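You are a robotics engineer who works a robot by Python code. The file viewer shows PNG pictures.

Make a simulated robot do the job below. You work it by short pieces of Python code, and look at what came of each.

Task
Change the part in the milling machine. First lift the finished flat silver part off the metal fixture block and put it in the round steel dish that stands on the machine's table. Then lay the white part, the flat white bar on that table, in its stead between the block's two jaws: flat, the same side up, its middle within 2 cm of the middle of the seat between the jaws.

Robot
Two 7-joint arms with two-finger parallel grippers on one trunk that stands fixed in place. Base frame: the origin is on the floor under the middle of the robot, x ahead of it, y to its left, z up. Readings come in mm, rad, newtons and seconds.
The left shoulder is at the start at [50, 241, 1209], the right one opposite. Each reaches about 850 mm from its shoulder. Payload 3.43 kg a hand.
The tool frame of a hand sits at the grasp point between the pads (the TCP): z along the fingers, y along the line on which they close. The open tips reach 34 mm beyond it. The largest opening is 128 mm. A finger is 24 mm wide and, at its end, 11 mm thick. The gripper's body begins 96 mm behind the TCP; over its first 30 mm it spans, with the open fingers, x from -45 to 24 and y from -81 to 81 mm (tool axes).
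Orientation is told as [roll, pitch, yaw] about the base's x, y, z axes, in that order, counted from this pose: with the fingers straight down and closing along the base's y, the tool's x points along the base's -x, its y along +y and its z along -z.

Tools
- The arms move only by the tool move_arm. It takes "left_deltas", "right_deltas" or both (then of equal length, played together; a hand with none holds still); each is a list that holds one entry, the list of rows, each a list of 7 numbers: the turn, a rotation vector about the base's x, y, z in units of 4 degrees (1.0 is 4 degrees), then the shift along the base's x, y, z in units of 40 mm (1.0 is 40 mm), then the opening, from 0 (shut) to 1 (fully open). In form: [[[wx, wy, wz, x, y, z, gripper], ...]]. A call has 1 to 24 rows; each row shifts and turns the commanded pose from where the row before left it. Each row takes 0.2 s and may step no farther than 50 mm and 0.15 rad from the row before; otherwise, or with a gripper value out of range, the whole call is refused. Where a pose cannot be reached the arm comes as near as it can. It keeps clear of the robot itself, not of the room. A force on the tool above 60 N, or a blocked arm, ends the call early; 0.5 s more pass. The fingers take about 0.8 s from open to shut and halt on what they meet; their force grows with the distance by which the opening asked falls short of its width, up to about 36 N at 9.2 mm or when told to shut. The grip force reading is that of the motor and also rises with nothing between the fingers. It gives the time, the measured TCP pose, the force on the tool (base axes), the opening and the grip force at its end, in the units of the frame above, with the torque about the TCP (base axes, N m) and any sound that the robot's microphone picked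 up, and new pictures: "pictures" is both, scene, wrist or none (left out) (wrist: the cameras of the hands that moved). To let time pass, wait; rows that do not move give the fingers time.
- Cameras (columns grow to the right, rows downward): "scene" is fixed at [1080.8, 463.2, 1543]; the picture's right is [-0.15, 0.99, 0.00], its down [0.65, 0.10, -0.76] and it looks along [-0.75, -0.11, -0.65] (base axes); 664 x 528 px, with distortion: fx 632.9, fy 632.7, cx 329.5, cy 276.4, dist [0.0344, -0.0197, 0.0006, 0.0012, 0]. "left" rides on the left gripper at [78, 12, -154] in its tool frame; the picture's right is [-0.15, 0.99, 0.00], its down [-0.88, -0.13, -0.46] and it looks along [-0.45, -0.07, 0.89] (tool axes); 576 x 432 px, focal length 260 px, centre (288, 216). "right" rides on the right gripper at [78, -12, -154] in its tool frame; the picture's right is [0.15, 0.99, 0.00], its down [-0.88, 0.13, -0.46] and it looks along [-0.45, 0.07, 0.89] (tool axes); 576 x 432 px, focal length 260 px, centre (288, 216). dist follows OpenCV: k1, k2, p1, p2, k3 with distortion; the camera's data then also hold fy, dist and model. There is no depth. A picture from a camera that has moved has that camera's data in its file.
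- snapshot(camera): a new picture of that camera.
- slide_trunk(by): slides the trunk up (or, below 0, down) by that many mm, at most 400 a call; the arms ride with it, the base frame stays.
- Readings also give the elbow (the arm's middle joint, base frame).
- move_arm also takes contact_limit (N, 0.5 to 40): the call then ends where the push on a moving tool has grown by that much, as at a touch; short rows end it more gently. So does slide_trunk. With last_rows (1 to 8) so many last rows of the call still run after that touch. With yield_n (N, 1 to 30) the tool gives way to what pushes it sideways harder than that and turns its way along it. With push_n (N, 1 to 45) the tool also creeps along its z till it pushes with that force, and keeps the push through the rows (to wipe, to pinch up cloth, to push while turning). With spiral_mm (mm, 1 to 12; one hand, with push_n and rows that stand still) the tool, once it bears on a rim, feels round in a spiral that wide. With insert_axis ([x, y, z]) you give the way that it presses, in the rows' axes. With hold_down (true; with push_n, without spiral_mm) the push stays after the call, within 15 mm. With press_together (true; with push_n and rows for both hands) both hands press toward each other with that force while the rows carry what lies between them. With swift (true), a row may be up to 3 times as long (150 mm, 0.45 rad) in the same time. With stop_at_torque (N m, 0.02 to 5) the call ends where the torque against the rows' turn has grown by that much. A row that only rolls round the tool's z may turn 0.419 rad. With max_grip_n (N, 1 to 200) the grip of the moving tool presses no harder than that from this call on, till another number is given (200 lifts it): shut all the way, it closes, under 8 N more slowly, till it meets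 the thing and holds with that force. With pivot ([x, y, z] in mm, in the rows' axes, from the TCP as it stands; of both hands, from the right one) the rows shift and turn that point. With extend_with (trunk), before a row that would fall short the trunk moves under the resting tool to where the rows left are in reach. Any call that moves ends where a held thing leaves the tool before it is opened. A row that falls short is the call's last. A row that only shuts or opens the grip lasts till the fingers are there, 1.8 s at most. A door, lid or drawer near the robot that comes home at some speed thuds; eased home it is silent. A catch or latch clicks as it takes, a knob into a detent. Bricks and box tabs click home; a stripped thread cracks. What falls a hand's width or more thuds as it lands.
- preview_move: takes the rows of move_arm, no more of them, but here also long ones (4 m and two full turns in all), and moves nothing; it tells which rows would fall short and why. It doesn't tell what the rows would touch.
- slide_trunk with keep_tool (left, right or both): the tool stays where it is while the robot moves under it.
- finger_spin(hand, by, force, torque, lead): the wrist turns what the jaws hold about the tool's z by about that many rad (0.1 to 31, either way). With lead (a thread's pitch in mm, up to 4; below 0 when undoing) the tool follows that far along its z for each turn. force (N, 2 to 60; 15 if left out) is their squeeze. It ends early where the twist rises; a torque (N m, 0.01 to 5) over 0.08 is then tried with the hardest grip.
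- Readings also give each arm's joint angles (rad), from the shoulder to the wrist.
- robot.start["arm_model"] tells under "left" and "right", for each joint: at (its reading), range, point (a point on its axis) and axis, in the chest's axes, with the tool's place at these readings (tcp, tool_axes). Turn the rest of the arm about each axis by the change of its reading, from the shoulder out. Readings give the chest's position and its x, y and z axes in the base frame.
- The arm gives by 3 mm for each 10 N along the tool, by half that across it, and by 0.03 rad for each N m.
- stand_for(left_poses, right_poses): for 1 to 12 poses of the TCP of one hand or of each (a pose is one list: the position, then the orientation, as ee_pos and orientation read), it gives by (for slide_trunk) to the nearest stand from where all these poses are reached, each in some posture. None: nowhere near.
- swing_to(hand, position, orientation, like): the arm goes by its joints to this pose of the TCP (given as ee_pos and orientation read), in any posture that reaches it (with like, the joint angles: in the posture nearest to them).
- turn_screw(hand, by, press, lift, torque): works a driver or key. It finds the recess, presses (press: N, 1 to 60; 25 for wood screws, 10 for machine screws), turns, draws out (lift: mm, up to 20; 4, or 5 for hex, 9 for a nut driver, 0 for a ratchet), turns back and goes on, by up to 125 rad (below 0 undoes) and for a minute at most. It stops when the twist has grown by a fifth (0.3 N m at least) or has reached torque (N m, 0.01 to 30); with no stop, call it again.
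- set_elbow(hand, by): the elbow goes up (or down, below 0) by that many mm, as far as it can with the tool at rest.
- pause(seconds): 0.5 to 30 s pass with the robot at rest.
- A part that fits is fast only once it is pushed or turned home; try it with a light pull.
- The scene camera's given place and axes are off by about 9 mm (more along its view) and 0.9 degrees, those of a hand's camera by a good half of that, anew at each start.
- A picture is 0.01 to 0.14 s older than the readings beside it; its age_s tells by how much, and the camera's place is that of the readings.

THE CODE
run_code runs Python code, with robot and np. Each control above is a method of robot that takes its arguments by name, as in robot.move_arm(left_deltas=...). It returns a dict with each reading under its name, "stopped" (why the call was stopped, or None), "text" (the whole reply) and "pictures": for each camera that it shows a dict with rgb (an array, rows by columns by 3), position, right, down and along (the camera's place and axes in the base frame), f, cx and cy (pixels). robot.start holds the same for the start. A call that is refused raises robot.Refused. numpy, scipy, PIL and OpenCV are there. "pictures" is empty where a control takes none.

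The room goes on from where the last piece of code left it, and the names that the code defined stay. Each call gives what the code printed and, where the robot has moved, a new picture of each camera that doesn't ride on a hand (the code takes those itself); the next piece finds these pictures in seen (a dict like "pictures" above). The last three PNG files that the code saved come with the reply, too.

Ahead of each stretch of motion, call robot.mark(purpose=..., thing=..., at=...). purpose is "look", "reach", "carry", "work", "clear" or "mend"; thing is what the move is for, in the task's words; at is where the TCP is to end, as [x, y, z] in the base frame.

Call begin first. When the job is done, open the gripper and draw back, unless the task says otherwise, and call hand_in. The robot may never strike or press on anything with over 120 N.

Request:
begin()

```text
The code runs in /workdir/runs/start0.
t: 0.0
left_ee_pos: [339.8, 362.9, 1240.4]
left_orientation: [-0.001, 0.001, -0.001]
left_ft_force: [-0.5, 1.3, 0.2]
left_moment: [0.02, 0.01, -0.02]
left_opening: 127.9
left_grasp_force: 0.0
left_joint angles: [0.002, 2.267, 0.412, 1.789, 2.349, -1.735, 0.436]
left_elbow: [65.8, 471.6, 1414.9]
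right_ee_pos: [371.8, 29.5, 1170.1]
right_orientation: [-0.001, 0.001, 0.0]
right_ft_force: [0.5, 0.4, 0.8]
right_moment: [-0.04, -0.01, -0.01]
right_opening: 128.1
right_grasp_force: 0.0
right_joint angles: [1.995, 0.131, -1.421, 1.552, -1.145, 1.768, -1.644]
right_elbow: [329.5, -261.2, 1338.7]
trunk travel left (down, up): [-380.0, 21.0]
chest position: [0.9, 0.7, 1209.2]
chest axes: [[1.0, 0.0, 0.0], [0.0, 1.0, 0.0], [0.0, 0.0, 1.0]]
at 0 s; pictures: scene
```

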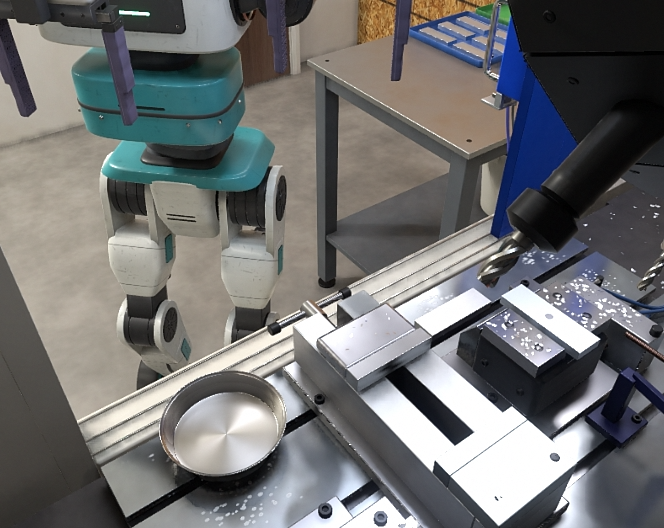

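```python
from PIL import Image
import cv2, json
print(robot.start.keys())
print(robot.start['text'])
print(robot.start['arm_model'])
P={}
for c in ['scene','left','right']:
    r=robot.snapshot(camera=c)
    p=r['pictures'][c]; P[c]=p
    print(c,{k:(v if k!='rgb' else v.shape) for k,v in p.items()})
    im=Image.fromarray(p['rgb']); im.resize((im.width*2,im.height*2),Image.LANCZOS).save(f'{c}0.png')
```

```text
dict_keys(['stopped', 'text', 't', 'left_ee_pos', 'left_orientation', 'left_ft_force', 'left_moment', 'left_opening', 'left_grasp_force', 'left_joint angles', 'left_elbow', 'right_ee_pos', 'right_orientation', 'right_ft_force', 'right_moment', 'right_opening', 'right_grasp_force', 'right_joint angles', 'right_elbow', 'trunk travel left (down, up)', 'chest position', 'chest axes', 'pictures', 'arm_model'])
t: 0.0
left_ee_pos: [339.8, 362.9, 1240.4]
left_orientation: [-0.001, 0.001, -0.001]
left_ft_force: [-0.5, 1.3, 0.2]
left_moment: [0.02, 0.01, -0.02]
left_opening: 127.9
left_grasp_force: 0.0
left_joint angles: [0.002, 2.267, 0.412, 1.789, 2.349, -1.735, 0.436]
left_elbow: [65.8, 471.6, 1414.9]
right_ee_pos: [371.8, 29.5, 1170.1]
right_orientation: [-0.001, 0.001, 0.0]
right_ft_force: [0.5, 0.4, 0.8]
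right_moment: [-0.04, -0.01, -0.01]
right_opening: 128.1
right_grasp_force: 0.0
right_joint angles: [1.995, 0.131, -1.421, 1.552, -1.145, 1.768, -1.644]
right_elbow: [329.5, -261.2, 1338.7]
trunk travel left (down, up): [-380.0, 21.0]
chest position: [0.9, 0.7, 1209.2]
chest axes: [[1.0, 0.0, 0.0], [0.0, 1.0, 0.0], [0.0, 0.0, 1.0]]
{'left': {'at': [0.0014, 2.26718, 0.41225, 1.78896, 2.34956, -1.73416, 0.43633], 'range': [[-1.15192, 2.96706], [-0.40143, 2.56563], [-2.56563, 2.56563], [0.03491, 2.51327], [-2.86234, 2.86234], [-2.00713, 2.00713], [-3.00197, 3.00197]], 'point': [[50.0, 176.7, 0.0], [50.0, 241.1, 0.0], [49.9, 312.5, 59.7], [68.0, 473.8, 205.0], [157.8, 447.7, 234.5], [340.2, 362.6, 267.7], [340.2, 362.6, 212.7]], 'axis': [[0.0, -1.0, 0.0], [1.0, 0.0, 0.0015], [0.0009, -0.7671, -0.6415], [0.4017, 0.5878, -0.7023], [-0.8943, 0.417, -0.1626], [-0.4226, -0.9063, -0.0001], [0.0, -0.0001, 1.0]], 'slides': [False, False, False, False, False, False, False], 'tcp': [340.3, 362.6, 31.7], 'tool_axes': [[-1.0, 0.0, 0.0], [0.0, 1.0, 0.0001], [0.0, 0.0001, -1.0]]}, 'right': {'at': [1.99491, 0.13055, -1.42035, 1.55177, -1.14581, 1.76854, -1.64497], 'range': [[-1.15192, 2.96706], [-0.40143, 2.56563], [-2.56563, 2.56563], [0.03491, 2.51327], [-2.86234, 2.86234], [-2.00713, 2.00713], [-3.00197, 3.00197]], 'point': [[50.0, -176.8, 0.0], [50.0, -241.2, 0.0], [134.0, -253.3, 37.9], [331.3, -261.9, 130.3], [356.3, -171.0, 157.3], [371.1, 28.4, 197.5], [371.1, 28.5, 142.5]], 'axis': [[0.0, -1.0, 0.0], [0.4114, 0.0, -0.9114], [0.9037, -0.1301, 0.408], [-0.4246, -0.1485, 0.8931], [0.0728, 0.9777, 0.1972], [-0.9972, 0.0742, 0.0], [0.0001, 0.0007, -1.0]], 'slides': [False, False, False, False, False, False, False], 'tcp': [371.2, 28.6, -38.5], 'tool_axes': [[-1.0, 0.0001, -0.0001], [0.0001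, 1.0, 0.0007], [0.0001, 0.0007, -1.0]]}}
scene {'position': array([1080.8,  463.2, 1543. ]), 'right': array([-0.1515,  0.9885,  0.    ]), 'down': array([ 0.646 ,  0.099 , -0.7569]), 'along': array([-0.7482, -0.1147, -0.6535]), 'f': 632.9, 'cx': 329.5, 'cy': 276.4, 'fy': 632.7, 'dist': array([ 0.0344, -0.0197,  0.0006,  0.0012,  0.    ]), 'model': 'radial', 'age_s': 0.026, 'rgb': (528, 664, 3)}
left {'position': array([ 265.1,  374.4, 1394.2]), 'right': array([0.1481, 0.989 , 0.0016]), 'down': array([ 0.8807, -0.1325,  0.4546]), 'along': array([ 0.4498, -0.0659, -0.8907]), 'f': 259.9, 'cx': 288.0, 'cy': 216.0, 'age_s': 0.018, 'rgb': (432, 576, 3)}
right {'position': array([ 294.2,   16.4, 1325.3]), 'right': array([-1.473e-01,  9.891e-01,  7.000e-04]), 'down': array([0.8807, 0.1308, 0.4552]), 'along': array([ 0.4502,  0.0677, -0.8903]), 'f': 259.9, 'cx': 288.0, 'cy': 216.0, 'age_s': 0.033, 'rgb': (432, 576, 3)}
at 0 s; pictures: scene0.png, left0.png, right0.png
```

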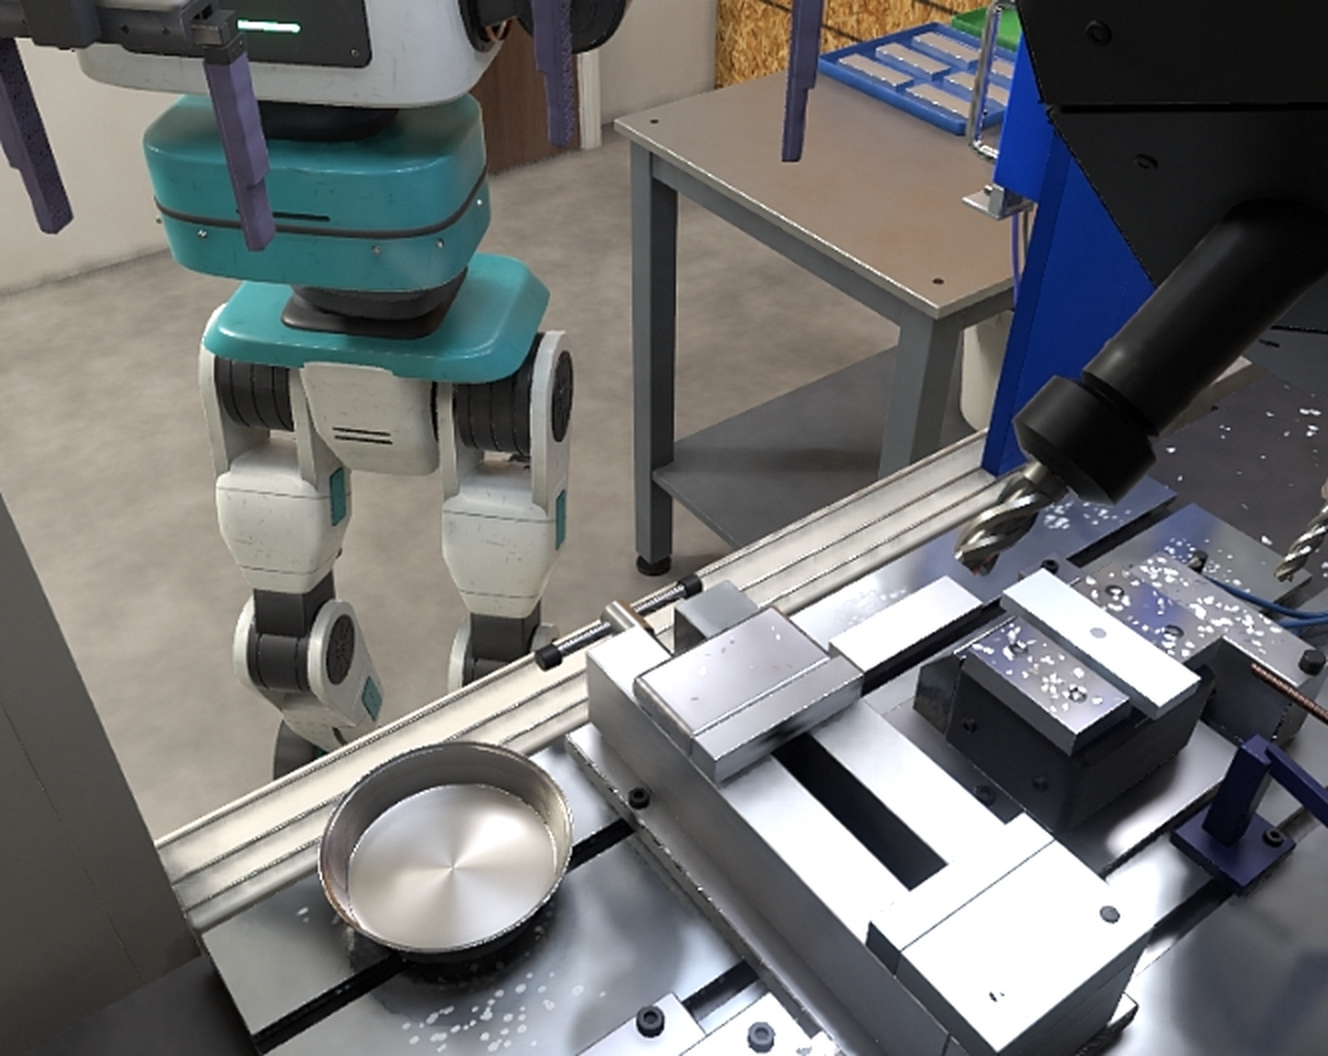

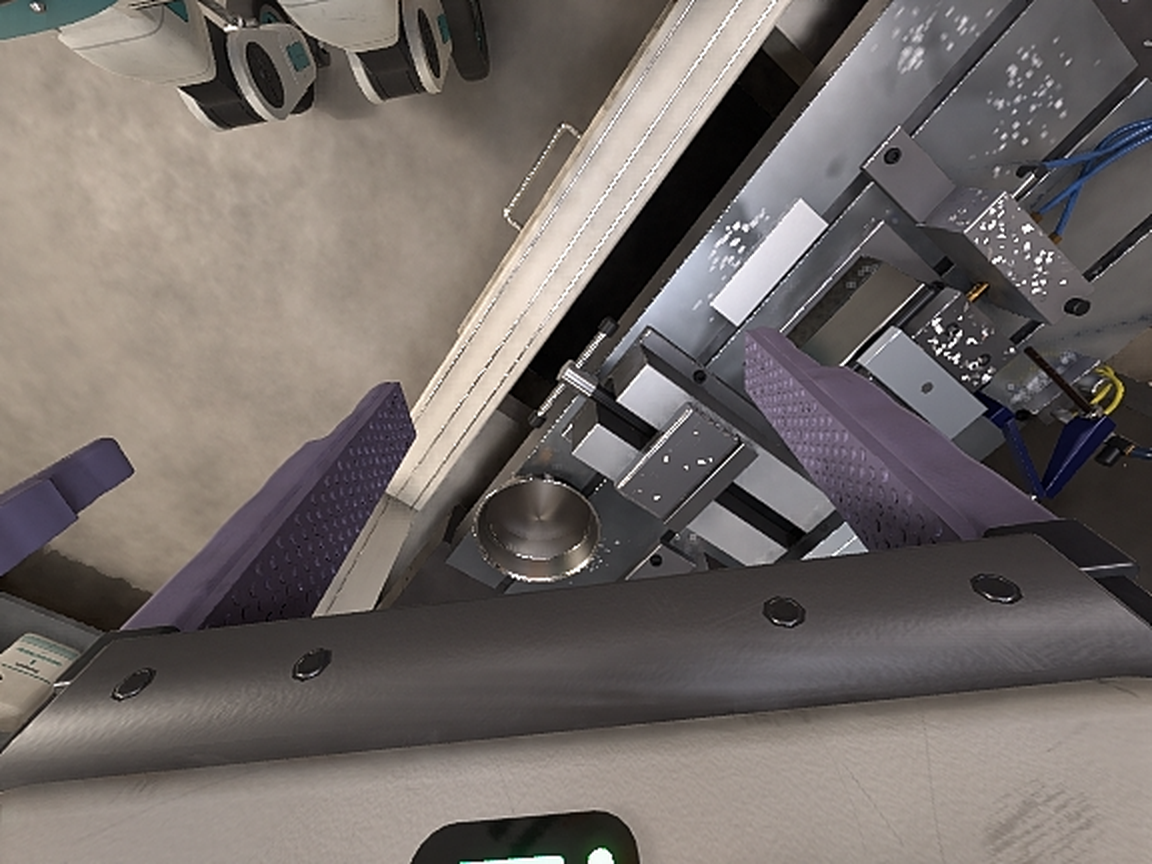

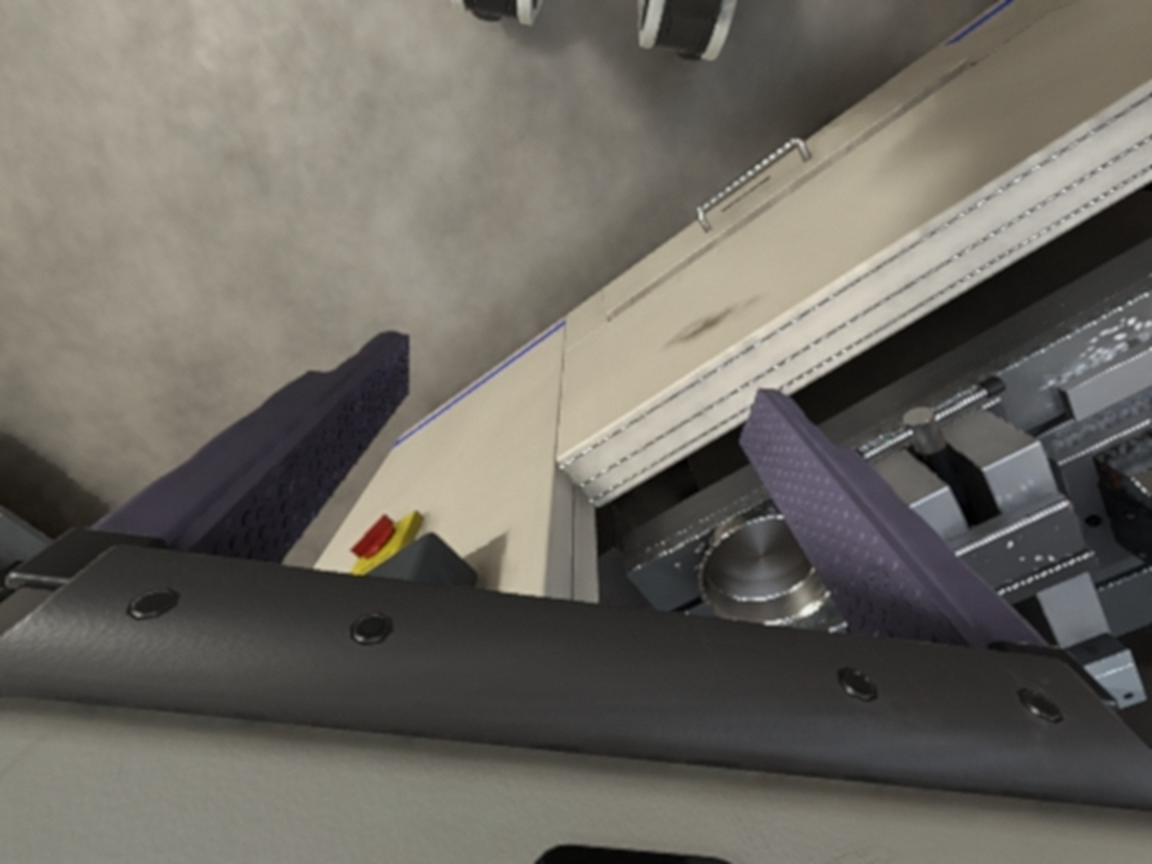

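```python
from PIL import ImageDraw
def crop(p,x0,y0,x1,y1,s,name,step=10,pts=None,gamma=1.0):
    a=p['rgb'] if isinstance(p,dict) else p
    if gamma!=1.0: a=(255*(a/255.)**gamma).astype(np.uint8)
    im=Image.fromarray(a.astype(np.uint8)).crop((x0,y0,x1,y1)).resize(((x1-x0)*s,(y1-y0)*s),Image.BICUBIC)
    d=ImageDraw.Draw(im)
    for x in range((x0//step+1)*step,x1,step):
        X=(x-x0+0.5)*s; d.line([(X,0),(X,6)],fill=(255,255,0)); d.text((X-8,7),str(x),fill=(255,255,0))
        for y in range((y0//step+1)*step,y1,step):
            Y=(y-y0+0.5)*s; d.ellipse([X-1,Y-1,X+1,Y+1],fill=(0,255,0))
    for y in range((y0//step+1)*step,y1,step):
        Y=(y-y0+0.5)*s; d.line([(0,Y),(6,Y)],fill=(255,255,0)); d.text((8,Y-5),str(y),fill=(255,255,0))
    if pts is not None:
        for (u,v) in pts:
            X=(u-x0+0.5)*s;Y=(v-y0+0.5)*s
            d.line([(X-5,Y),(X+5,Y)],fill=(255,0,0));d.line([(X,Y-5),(X,Y+5)],fill=(255,0,0))
    im.save(name)
def ray(p,uv):
    K=np.array([[p['f'],0,p['cx']],[0,p.get('fy',p['f']),p['cy']],[0,0,1.]])
    if 'dist' in p:
        x,y=cv2.undistortPoints(np.array([[uv]],float),K,np.array(p['dist'],float))[0,0]
    else:
        x=(uv[0]-p['cx'])/p['f'];y=(uv[1]-p['cy'])/p['f']
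    d=x*p['right']+y*p['down']+p['along']
    return np.array(p['position'],float),d/np.linalg.norm(d)
def onz(p,uv,z):
    o,d=ray(p,uv); return o+d*(z-o[2])/d[2]
def proj(p,X):
    v=np.array(X,float)-p['position']; z=v@p['along']; x=v@p['right']/z; y=v@p['down']/z
    if 'dist' in p:
        k1,k2,p1,p2,k3=p['dist']; r2=x*x+y*y; k=1+k1*r2+k2*r2*r2+k3*r2**3
        x,y=x*k+2*p1*x*y+p2*(r2+2*x*x), y*k+p1*(r2+2*y*y)+2*p2*x*y
    return np.array([p['cx']+p['f']*x,p['cy']+p.get('fy',p['f'])*y]).T
def tri(obs):
    A=np.zeros((3,3));b=np.zeros(3);R=[ray(p,uv) for p,uv in obs]
    for o,d in R:
        M=np.eye(3)-np.outer(d,d);A+=M;b+=M@o
    X=np.linalg.solve(A,b)
    return X,[round(float(np.linalg.norm(np.cross(X-o,d))),1) for o,d in R]
np.set_printoptions(precision=3,suppress=True)
crop(P['scene'],400,240,664,460,5,'a.png')
crop(P['left'],340,50,576,260,5,'b.png')
crop(P['right'],340,140,576,360,5,'c.png')
```

```text
at 0 s; pictures: a.png, b.png, c.png
```

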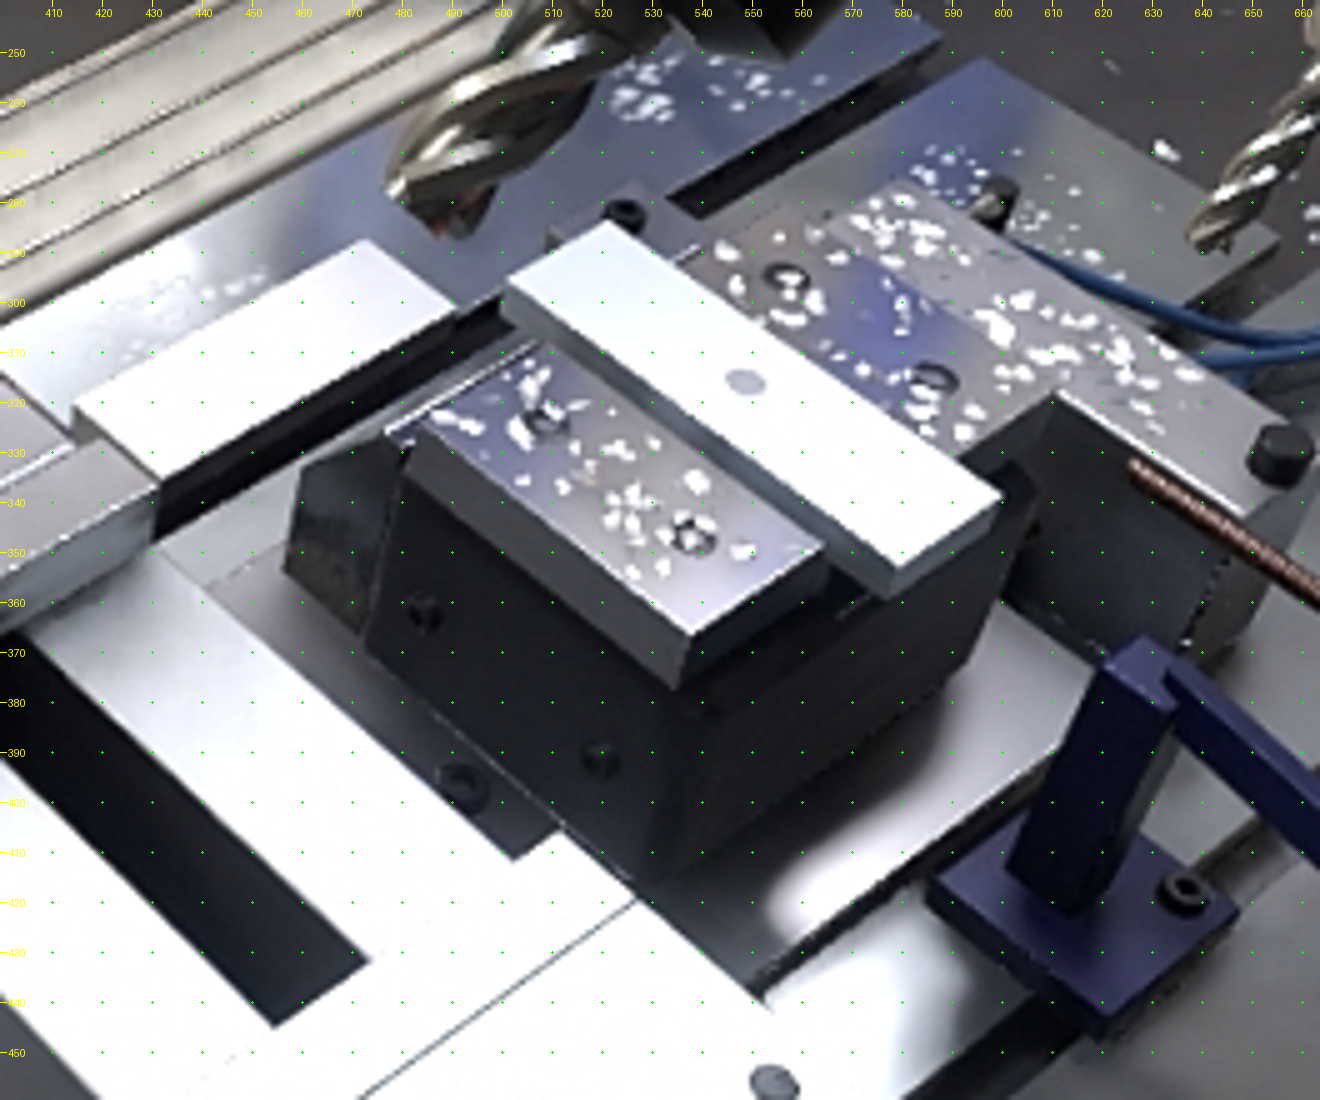

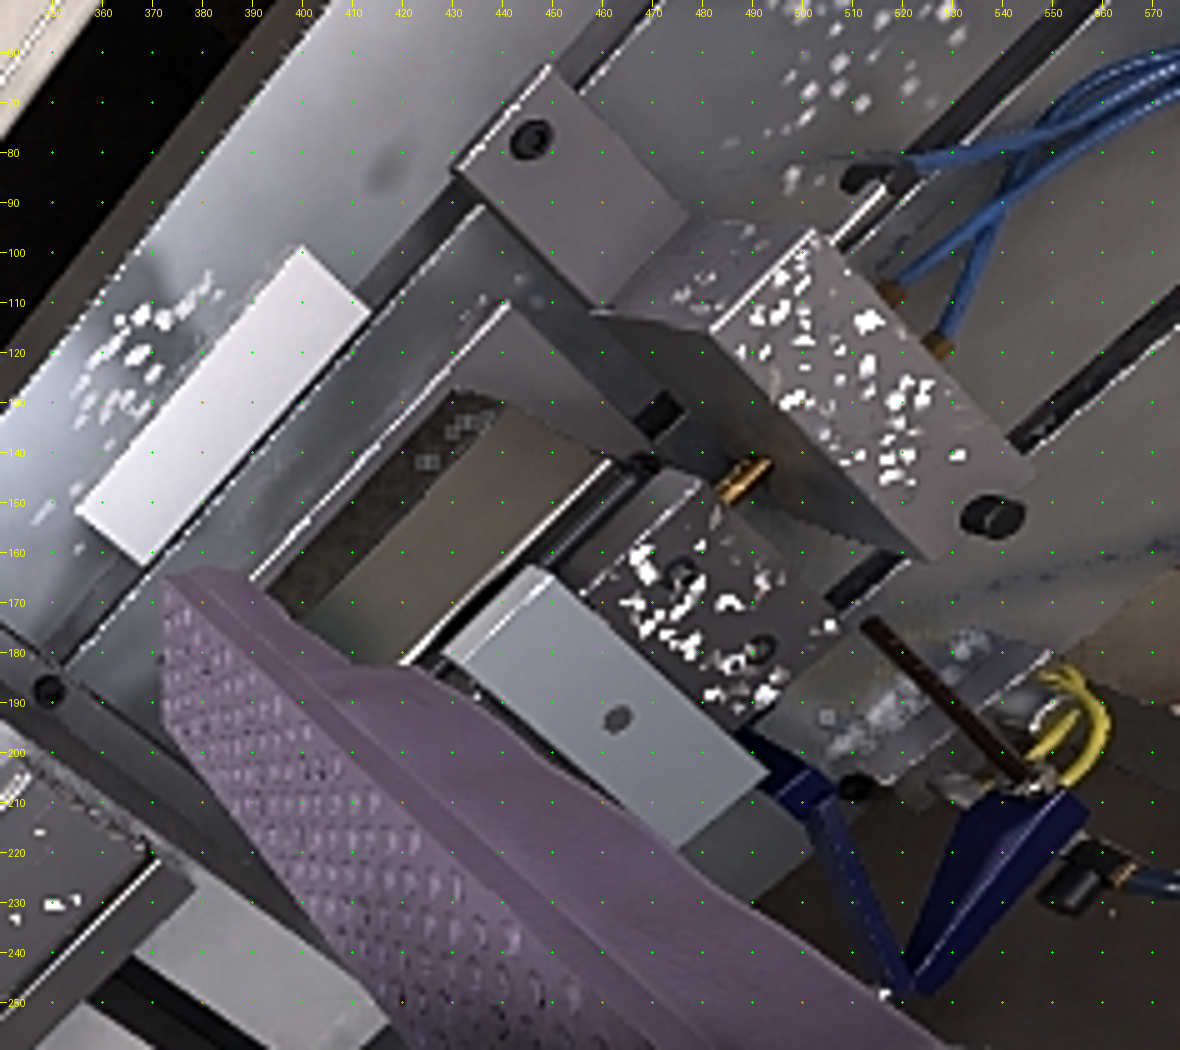

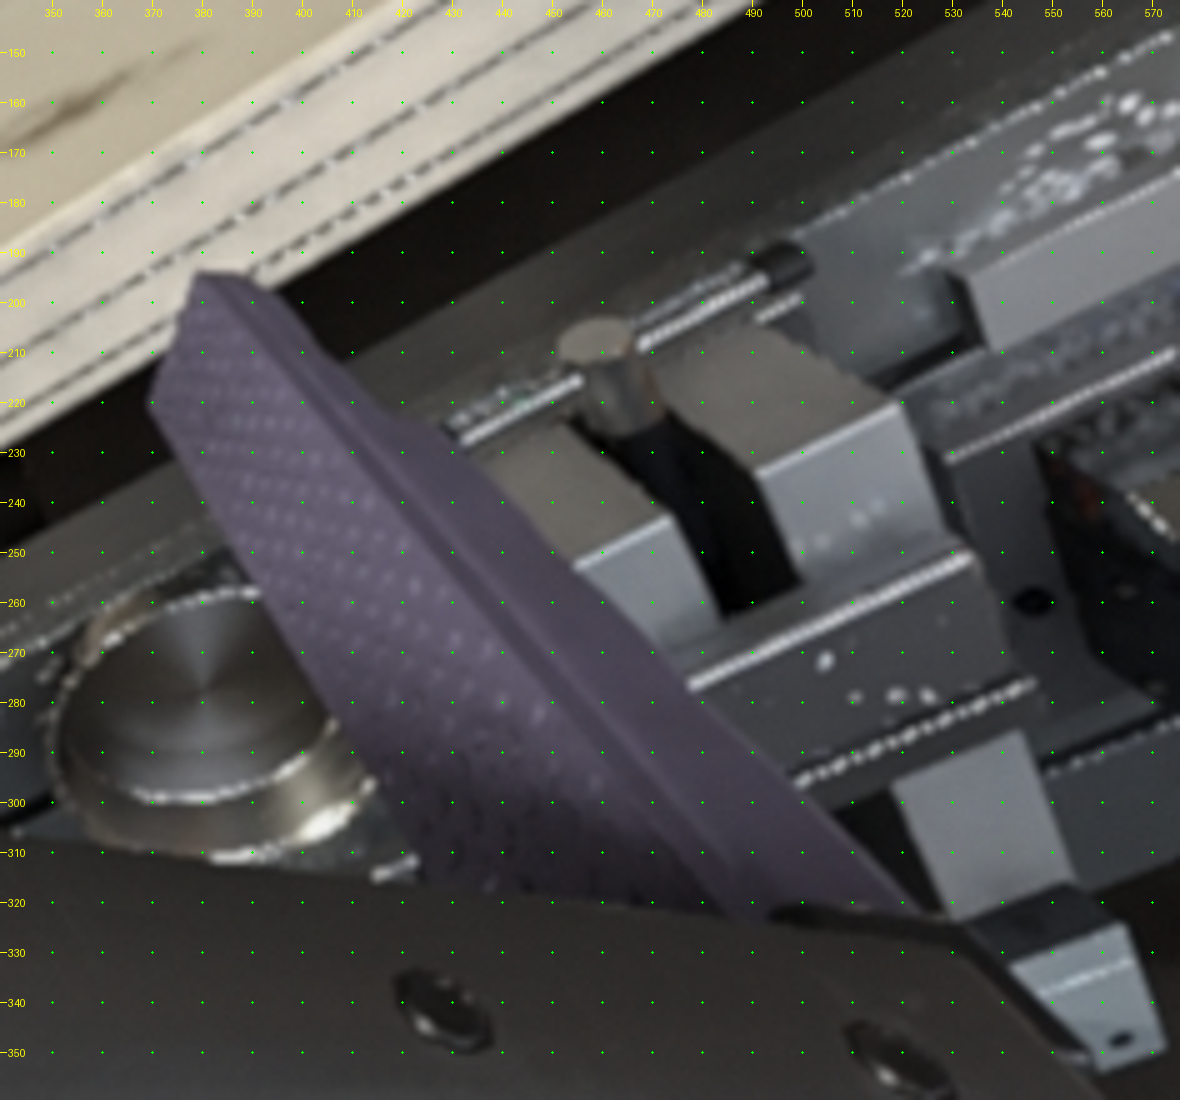

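```python
S,L,Rr=P['scene'],P['left'],P['right']
M={'fin near-left':[(S,(521,283.5)),(L,(450,164.5))],
'fin near-right':[(S,(501,295.5)),(L,(432,181.5))],
'fin far-left':[(S,(600.3,338.7)),(L,(493.5,204))],
'fin far-right':[(S,(579,353.3)),(L,(475,219))],
'fin hole':[(S,(548.5,316)),(L,(463.2,193.3))],
'bar A':[(S,(472.5,287.3)),(L,(400,98.7))],
'bar B':[(S,(490.7,300.7)),(L,(413.7,112))],
'bar C':[(S,(414.5,319.5)),(L,(355,151.7)),(Rr,(532.5,195.5))],
'bar D':[(S,(432,335)),(L,(368,162.7)),(Rr,(537.5,210))],
'dish c':[(S,(226,434.5)),(L,(270.5,258.5)),(Rr,(380,277.5))],
'jawL bolt1':[(S,(556.7,295)),(L,(476,164.5))],
'jawL bolt2':[(S,(586.5,315.3)),(L,(491.5,179.5))],
'valve knob':[(S,(656.5,328)),(L,(540,153))],
'valve corner':[(S,(611,318)),(L,(482,116))],
'valve corner2':[(S,(648,343)),(L,(526,162))],
'vise hole':[(S,(554.5,456.5)),(Rr,(563.5,347.5))],
'vise knob':[(S,(346,292.5)),(L,(304,163)),(Rr,(496,192))],
'vise jaw':[(S,(386.5,304)),(L,(345,202)),(Rr,(533,251))],
'copper tip':[(S,(626,333)),(L,(513,174))],
}
for k,o in M.items(): print(k,*tri(o))
crop(P['scene'],130,280,400,500,5,'a.png')
crop(P['left'],210,130,440,310,5,'b.png')
crop(P['scene'],440,0,664,300,4,'c.png',gamma=0.5)
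```

```text
fin near-left [418.64  617.059 984.942] [1.5, 1.5]
fin near-right [444.433 591.005 983.568] [0.6, 0.6]
fin far-left [503.839 704.104 981.6  ] [1.9, 1.9]
fin far-right [530.346 676.976 980.375] [0.9, 0.9]
fin hole [474.296 646.941 983.115] [1.4, 1.4]
bar A [319.063 570.863 884.34 ] [0.8, 0.8]
bar B [345.463 597.33  883.766] [1.2, 1.2]
bar C [405.61  486.339 885.282] [0.6, 3.4, 3.7]
bar D [431.883 512.434 884.28 ] [0.2, 3.4, 3.5]
dish c [637.468 271.211 879.173] [6.0, 6.4, 2.1]
jawL bolt1 [427.405 663.053 978.502] [1.6, 1.6]
jawL bolt2 [459.013 695.801 976.372] [2.2, 2.2]
valve knob [435.968 793.964 945.11 ] [2.9, 2.9]
valve corner [370.917 747.639 883.203] [21.7, 21.7]
valve corner2 [453.597 783.548 933.807] [2.5, 2.5]
vise hole [679.885 632.793 981.539] [0.1, 0.1]
vise knob [401.223 384.013 921.171] [0.7, 2.0, 1.8]
vise jaw [471.192 446.453 973.003] [1.1, 5.4, 5.2]
copper tip [463.472 747.471 956.38 ] [3.1, 3.1]
at 0 s; pictures: a.png, b.png, c.png
```

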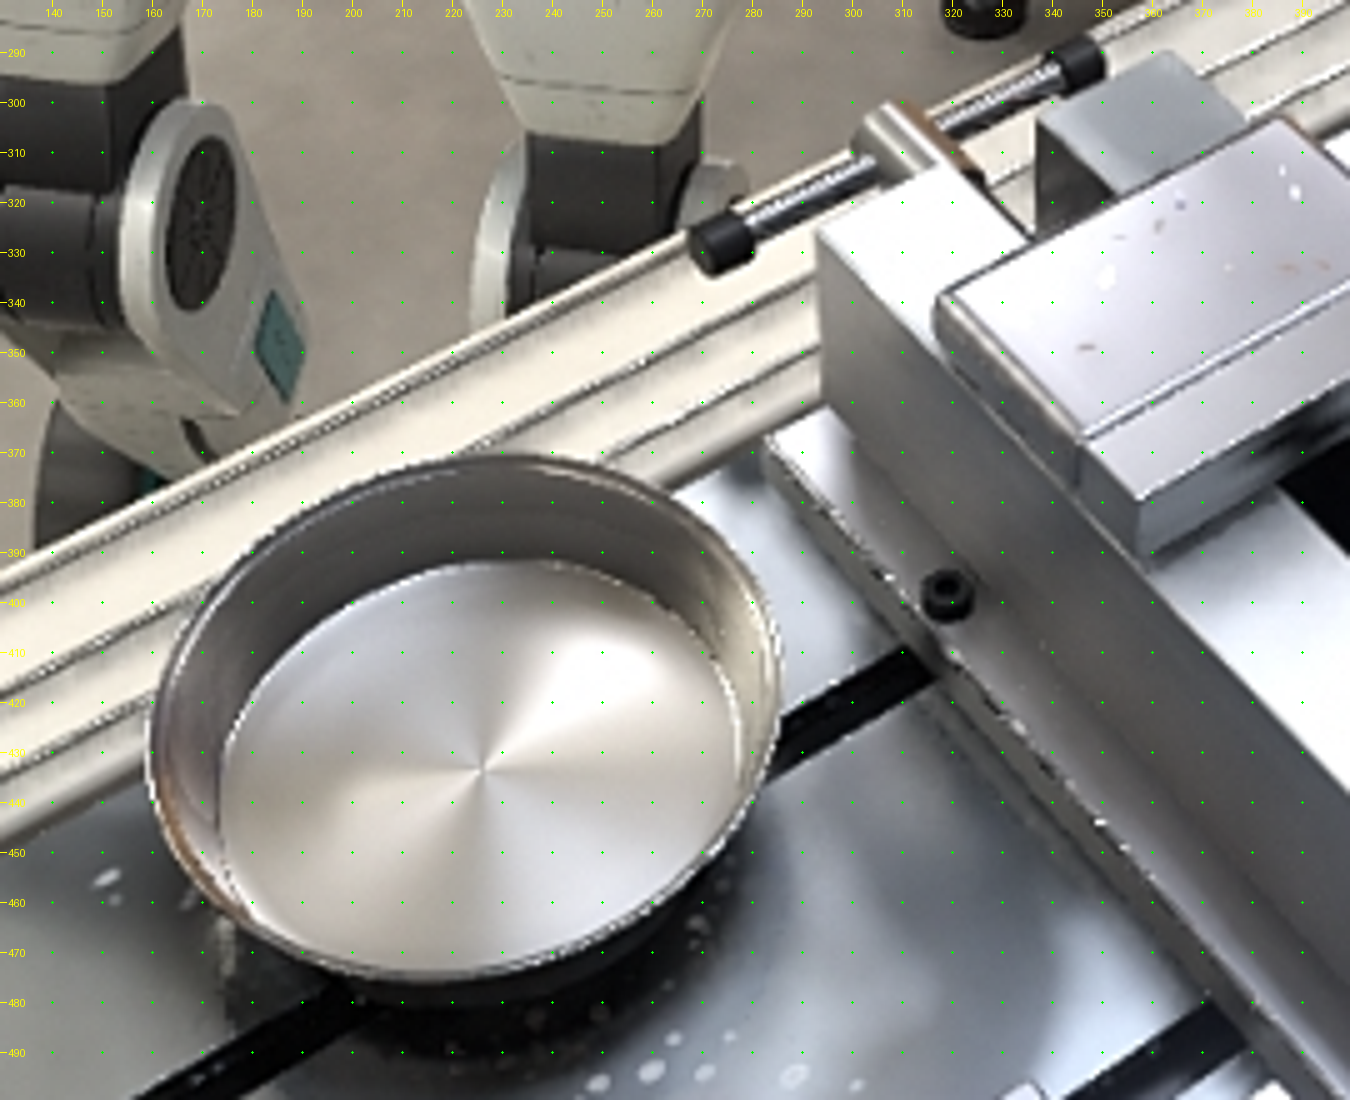

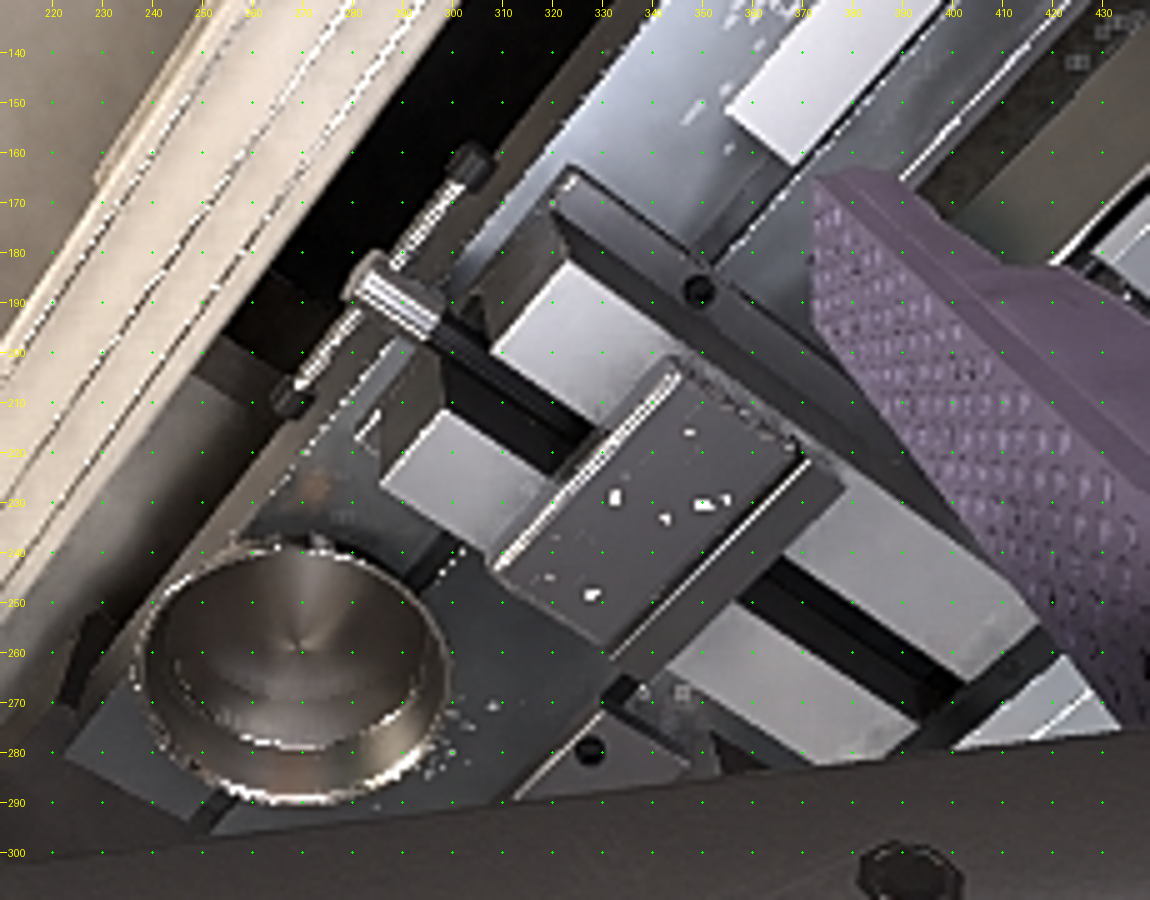

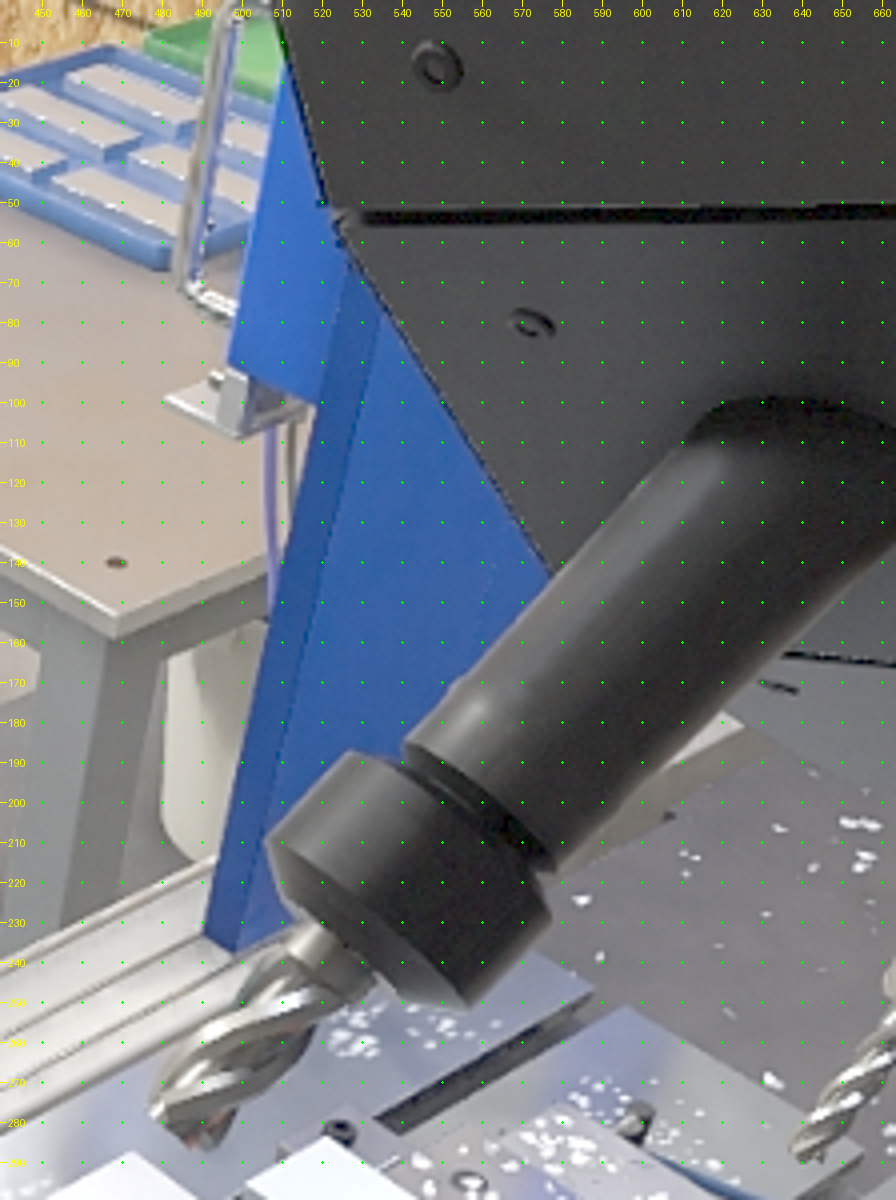

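```python
c45=np.sqrt(.5)
T=np.array([[c45,c45,0],[-c45,c45,0],[0,0,1]])
def m(X): return T@np.array(X,float)
def b_(U): return T.T@np.array(U,float)
for k,o in M.items(): print(k,m(tri(o)[0]))
print('table corners',[m(onz(S,uv,874)) for uv in [(100,466),(588,247),(596,251),(655,288)]])
print('sill right',[ (m(x[0]),x[1]) for x in [tri([(S,(78,421)),(L,(193,246)),(Rr,(280,232))])]])
for z in (850,870,890): print('blue post',z,m(onz(S,(491,233),z)),m(onz(S,(498,237),z)))
o=m(S['position'])
def rm(uv): return m(ray(S,uv)[1])
a,b=rm((530,54)),rm((663,52.3))
n=np.cross(a,b); ax=np.cross(n,[0,1,0]); ax/=np.linalg.norm(ax); print('axis',ax)
if ax[0]>0: ax=-ax
e2=np.cross(ax,[0,1,0]); 
if e2[2]<0:e2=-e2
X0=o+500*rm((521,54))
def onface(uv):
    d=rm(uv); X=o+d*((X0-o)@ax)/(d@ax); return X
pts=[onface(uv) for uv in [(508.5,0),(521,54),(577,143)]]
print(pts)
for i in range(2):
    d=pts[i+1]-pts[i]; print(np.degrees(np.arctan2(d@e2,d[1])),np.linalg.norm(d))
# dish
from scipy.optimize import least_squares
def circ(Ps):
    Ps=np.array(Ps)[:,:2]; r=least_squares(lambda q:np.linalg.norm(Ps-q[:2],axis=1)-q[2],[*Ps.mean(0),60]); return r.x,np.abs(r.fun).max()
flo=[(174,432),(180,414),(200,399),(230,391.5),(255,395),(272,410),(277.5,427),(174,445),(177,458)]
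rim=[(159,430),(163,412),(180,389),(205,375),(230,370.5),(260,376),(280,394),(286,415),(280,440),(260,462),(235,473),(210,475.5),(185,468),(166,451)]
for z in (872,877,882): print('floor',z,circ([onz(S,p,z) for p in flo]))
rimL=[(236.5,262),(243,246),(256,239),(270,237.5),(288,243),(298,256),(299.5,268),(293,281),(270,290),(250,285),(240,275)]
for z in (900,910,915,920,930): print('rim',z,circ([onz(S,p,z) for p in rim]),circ([onz(L,p,z) for p in rimL]))
print(robot.stand_for(left_poses=[[474,647,1010,0,0,0.79],[474,647,1080,0,0,0.79],[637,271,915,0,0,0.0],[637,271,1060,0,0,0.0],[375,542,910,0,0,-0.78],[375,542,1060,0,0,-0.78]]))
crop(S,440,0,664,300,4,'c.png',gamma=0.35,step=20)
```

```text
fin near-left [732.35  140.303 984.942]
fin near-right [732.165 103.643 983.568]
fin far-left [854.145 141.609 981.6  ]
fin far-right [853.705 103.684 980.375]
fin hole [792.834 122.079 983.115]
bar A [629.272 178.05  884.34 ]
bar B [666.655 178.097 883.766]
bar C [630.703  57.083 885.282]
bar D [667.733  56.958 884.28 ]
dish c [ 642.533 -258.983  879.173]
jawL bolt1 [771.07  166.628 978.502]
jawL bolt2 [816.577 167.434 976.372]
valve knob [869.693 253.142 945.11 ]
valve corner [790.939 266.382 883.203]
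valve corner2 [874.793 233.311 933.807]
vise hole [928.204 -33.299 981.539]
vise knob [555.245 -12.169 921.171]
vise jaw [648.873 -17.493 973.003]
copper tip [856.266 200.817 956.38 ]
table corners [array([ 584.195, -404.705,  874.   ]), array([665.151, 421.017, 874.   ]), array([679.86 , 422.604, 874.   ]), array([791.801, 417.34 , 874.   ])]
sill right [(array([ 463.128, -394.302,  809.735]), [12.8, 17.5, 8.4])]
blue post 850 [520.89  345.875 850.   ] [536.609 347.027 850.   ]
blue post 870 [537.366 323.29  870.   ] [552.631 324.408 870.   ]
blue post 890 [553.841 300.704 890.   ] [568.653 301.79  890.   ]
axis [ 0.951 -0.     0.308]
[array([ 800.269,  -72.01 , 1402.024]), array([ 811.836,  -61.997, 1366.29 ]), array([ 837.598,   -0.646, 1286.702])]
-75.07373447393749 38.87068717183086
-53.74382658529433 103.74002815883522
floor 872 (array([628.508, 261.078,  65.418]), np.float64(2.453189071496581))
floor 877 (array([631.878, 262.584,  64.931]), np.float64(2.434908975906893))
floor 882 (array([635.248, 264.09 ,  64.443]), np.float64(2.416628879238459))
rim 900 (array([629.557, 262.264,  77.543]), np.float64(1.0169165477203563)) (array([636.312, 272.184,  76.143]), np.float64(1.7081040538731287))
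rim 910 (array([636.575, 265.389,  76.337]), np.float64(1.0011013605145394)) (array([628.8  , 274.252,  74.603]), np.float64(1.6735410407705018))
rim 915 (array([640.084, 266.952,  75.734]), np.float64(0.9931937652078062)) (array([625.045, 275.286,  73.832]), np.float64(1.6562595360339287))
rim 920 (array([643.593, 268.514,  75.131]), np.float64(0.9852861724270809)) (array([621.289, 276.321,  73.062]), np.float64(1.638978028274991))
rim 930 (array([650.61 , 271.639,  73.925]), np.float64(0.9694709852182513)) (array([613.778, 278.389,  71.521]), np.float64(1.6044150192050495))
{'stopped': None, 'text': 'by: None', 'by': None, 'pictures': {}}
at 0 s; pictures: scene, c.png
```

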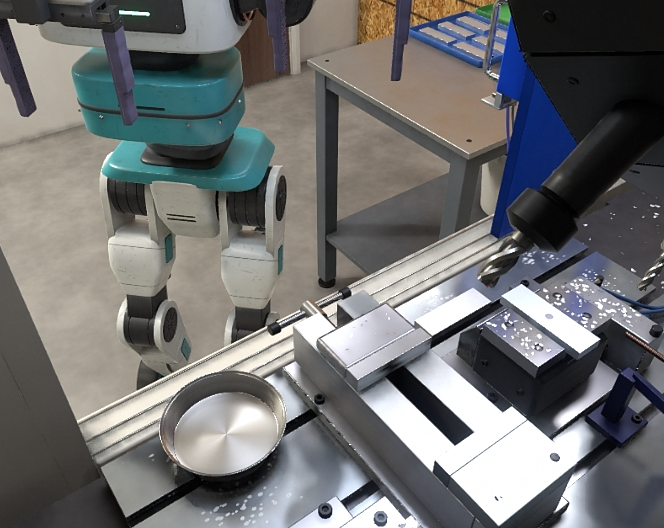

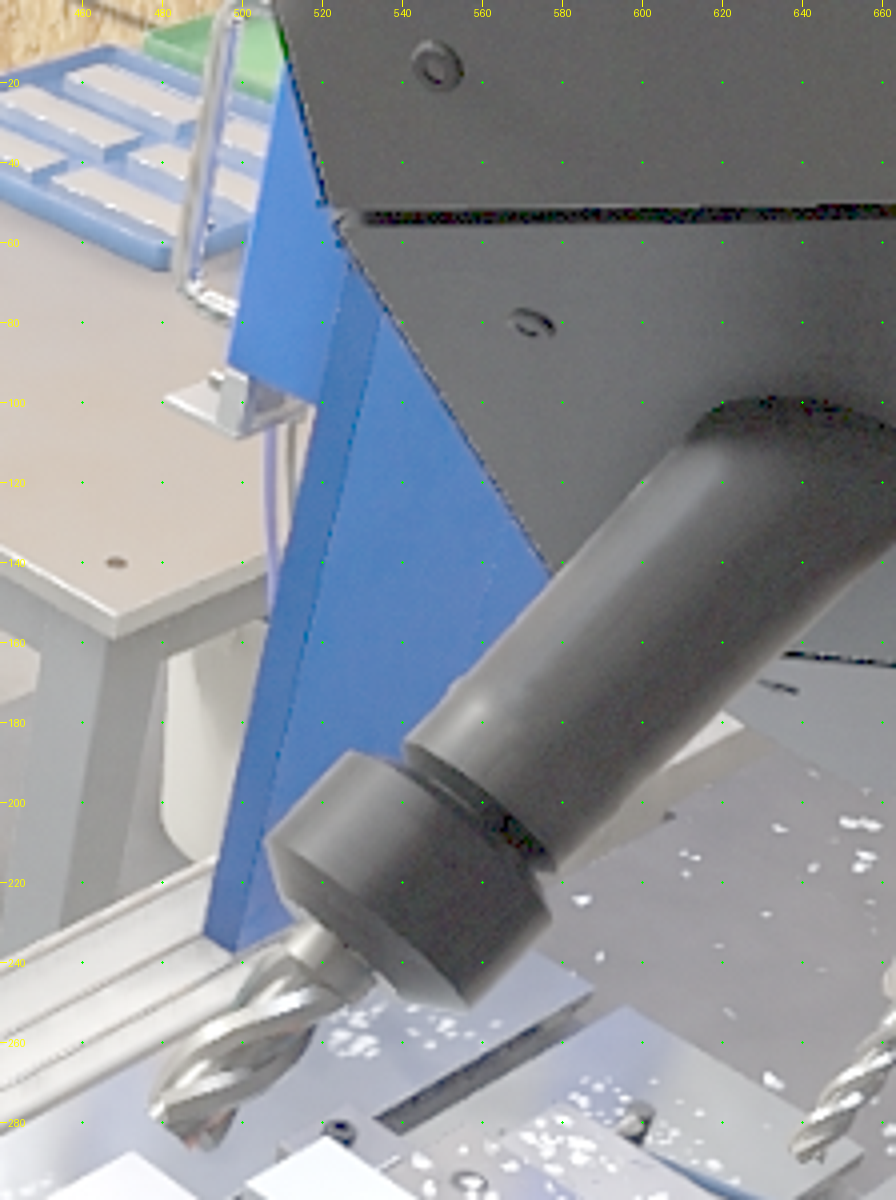

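```python
for p in [[474,647,1010,0,0,0.79],[474,647,1080,0,0,0.79],[637,271,915,0,0,0.0],[637,271,1060,0,0,0.0],[637,271,915,0,0,0.79],[637,271,1060,0,0,0.79],[375,542,910,0,0,-0.78],[375,542,1060,0,0,-0.78],[375,542,910,0,0,2.36],[375,542,1060,0,0,2.36]]:
    print(p,robot.stand_for(left_poses=[p])['text'])
from scipy.spatial.transform import Rotation as Ro
AM=robot.start['arm_model']['left']
def fk(q,chest=np.array([0.9,0.7,1209.2])):
    Rm=np.eye(3);t=np.zeros(3);pts=[]
    for i in range(7):
        p=np.array(AM['point'][i]);a=np.array(AM['axis'][i]);a=a/np.linalg.norm(a)
        pts.append(Rm@p+t+chest)
        Ri=Ro.from_rotvec(a*(q[i]-AM['at'][i])).as_matrix()
        t=t+Rm@(p-Ri@p);Rm=Rm@Ri
    return Rm@np.array(AM['tcp'])+t+chest,Rm@np.array(AM['tool_axes']).T,np.array(pts)
print(fk(AM['at']))
r=robot.preview_move(left_deltas=[[[0,0,45/4,(474-340)/40,(647-363)/40,(1080-1240)/40,0.5],[0,0,0,0,0,-70/40,0.5]]]);print(r['text'])
```

```text
[474, 647, 1010, 0, 0, 0.79] by: None
[474, 647, 1080, 0, 0, 0.79] by: None
[637, 271, 915, 0, 0, 0.0] by: None
[637, 271, 1060, 0, 0, 0.0] by: None
[637, 271, 915, 0, 0, 0.79] by: None
[637, 271, 1060, 0, 0, 0.79] by: None
[375, 542, 910, 0, 0, -0.78] by: 0.0
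[375, 542, 1060, 0, 0, -0.78] by: 0.0
[375, 542, 910, 0, 0, 2.36] by: 0.0
[375, 542, 1060, 0, 0, 2.36] by: 0.0
(array([ 341.2,  363.3, 1240.9]), array([[-1.,  0.,  0.],
       [ 0.,  1.,  0.],
       [ 0.,  0., -1.]]), array([[  50.9,  177.4, 1209.2],
       [  50.9,  241.8, 1209.2],
       [  50.8,  313.2, 1268.9],
       [  68.9,  474.5, 1414.2],
       [ 158.7,  448.4, 1443.7],
       [ 341.1,  363.3, 1476.9],
       [ 341.1,  363.3, 1421.9]]))
every row is in reach
at 0 s; pictures: scene
```

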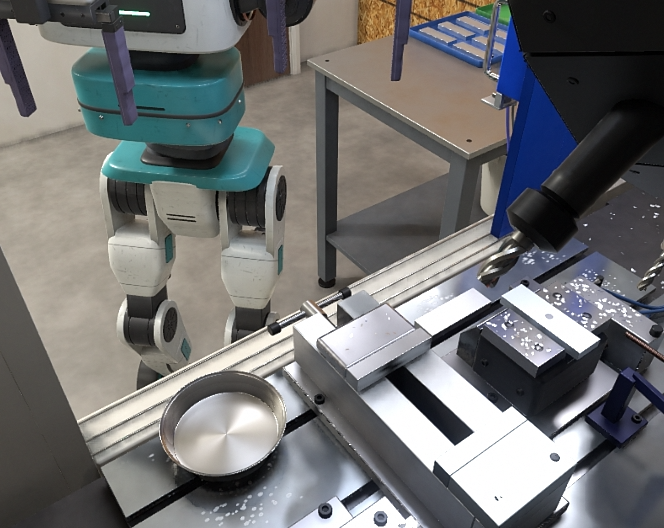

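```python
for z in (972,975,978):
    print(z)
    for k,uv in {'Rb1':(508.5,323.5),'Rb2':(538,347),'Lb1':(556.7,295),'Lb2':(586.5,315.3),'Rj1':(483,325),'Rj2':(538,366),'Rj3':(564.5,349),'Rj4':(510,310),'Lj far in':(590,333),'Lj far out':(611,318)}.items():
        print('  ',k,m(onz(S,uv,z)))
    for k,uv in {'Lj near out':(479,146),'Lj near in':(456,168),'Lj far in':(487,195),'Lj far out':(508,175)}.items():
        print('   L',k,m(onz(L,uv,z)))
print('base plate',m(onz(L,(441,111),882)),m(onz(L,(390,165),882)),'block',m(onz(L,(431,128),884)))
def row(dp,dyaw=0,g=0.5): return [0,0,dyaw/4,*(np.array(dp)/40),g]
W=[([340,363,1240],0),([474,647,1080],45),([474,647,1010],45),([474,647,1070],45),([632,268,1070],0),([632,268,915],0),([632,268,1070],0),([375,542,1070],-45),([375,542,910],-45),([375,542,1060],-45),([474,647,1060],45),([474,647,1010],45)]
rows=[row(np.array(W[i+1][0])-W[i][0],W[i+1][1]-W[i][1]) for i in range(len(W)-1)]
print(robot.preview_move(left_deltas=[rows])['text'])
# average several stills to cut the grain
def still(c,n=6):
    ps=[robot.snapshot(camera=c)['pictures'][c] for _ in range(n)]
    p=dict(ps[-1]); p['rgb']=np.mean([q['rgb'] for q in ps],0).round().astype(np.uint8); return p
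S=still('scene');L=still('left')
crop(S,470,270,630,400,8,'a.png',gamma=0.6)
crop(L,400,125,530,235,9,'b.png',gamma=0.7)
```

```text
972
   Rb1 [766.387  83.412 972.   ]
   Rb2 [814.809  81.415 972.   ]
   Lb1 [767.662 175.623 972.   ]
   Lb2 [814.872 174.958 972.   ]
   Rj1 [749.281  55.468 972.   ]
   Rj2 [834.812  57.287 972.   ]
   Rj3 [835.752 104.6   972.   ]
   Rj4 [750.777 103.829 972.   ]
   Lj far in [837.059 152.037 972.   ]
   Lj far out [836.164 195.8   972.   ]
   L Lj near out [752.527 187.965 972.   ]
   L Lj near in [752.918 143.207 972.   ]
   L Lj far in [837.084 144.984 972.   ]
   L Lj far out [833.781 187.855 972.   ]
975
   Rb1 [768.096  80.679 975.   ]
   Rb2 [816.264  78.693 975.   ]
   Lb1 [769.365 172.406 975.   ]
   Lb2 [816.327 171.744 975.   ]
   Rj1 [751.081  52.883 975.   ]
   Rj2 [836.162  54.692 975.   ]
   Rj3 [837.097 101.756 975.   ]
   Rj4 [752.569 100.989 975.   ]
   Lj far in [838.397 148.944 975.   ]
   Lj far out [837.507 192.477 975.   ]
   L Lj near out [750.393 187.178 975.   ]
   L Lj near in [750.781 142.739 975.   ]
   L Lj far in [834.349 144.503 975.   ]
   L Lj far out [831.07  187.069 975.   ]
978
   Rb1 [769.806  77.947 978.   ]
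   Rb2 [817.719  75.971 978.   ]
   Lb1 [771.068 169.189 978.   ]
   Lb2 [817.782 168.531 978.   ]
   Rj1 [752.88   50.297 978.   ]
   Rj2 [837.512  52.096 978.   ]
   Rj3 [838.442  98.912 978.   ]
   Rj4 [754.361  98.149 978.   ]
   Lj far in [839.736 145.85  978.   ]
   Lj far out [838.85  189.154 978.   ]
   L Lj near out [748.259 186.392 978.   ]
   L Lj near in [748.644 142.27  978.   ]
   L Lj far in [831.614 144.022 978.   ]
   L Lj far out [828.358 186.283 978.   ]
base plate [705.596 208.425 882.   ] [704.926  82.146 882.   ] block [713.576 177.536 884.   ]
left hand would fall short: row 4, 5, 6, 7 (row 4: joint 1, 2 at its end (1 is at the shoulder); short by 89.0 mm and 0.175 rad; another posture of the arm reaches the last pose; with extend_with the robot looks for a place from which the rows are in reach)
at 0 s; pictures: scene, a.png, b.png
```

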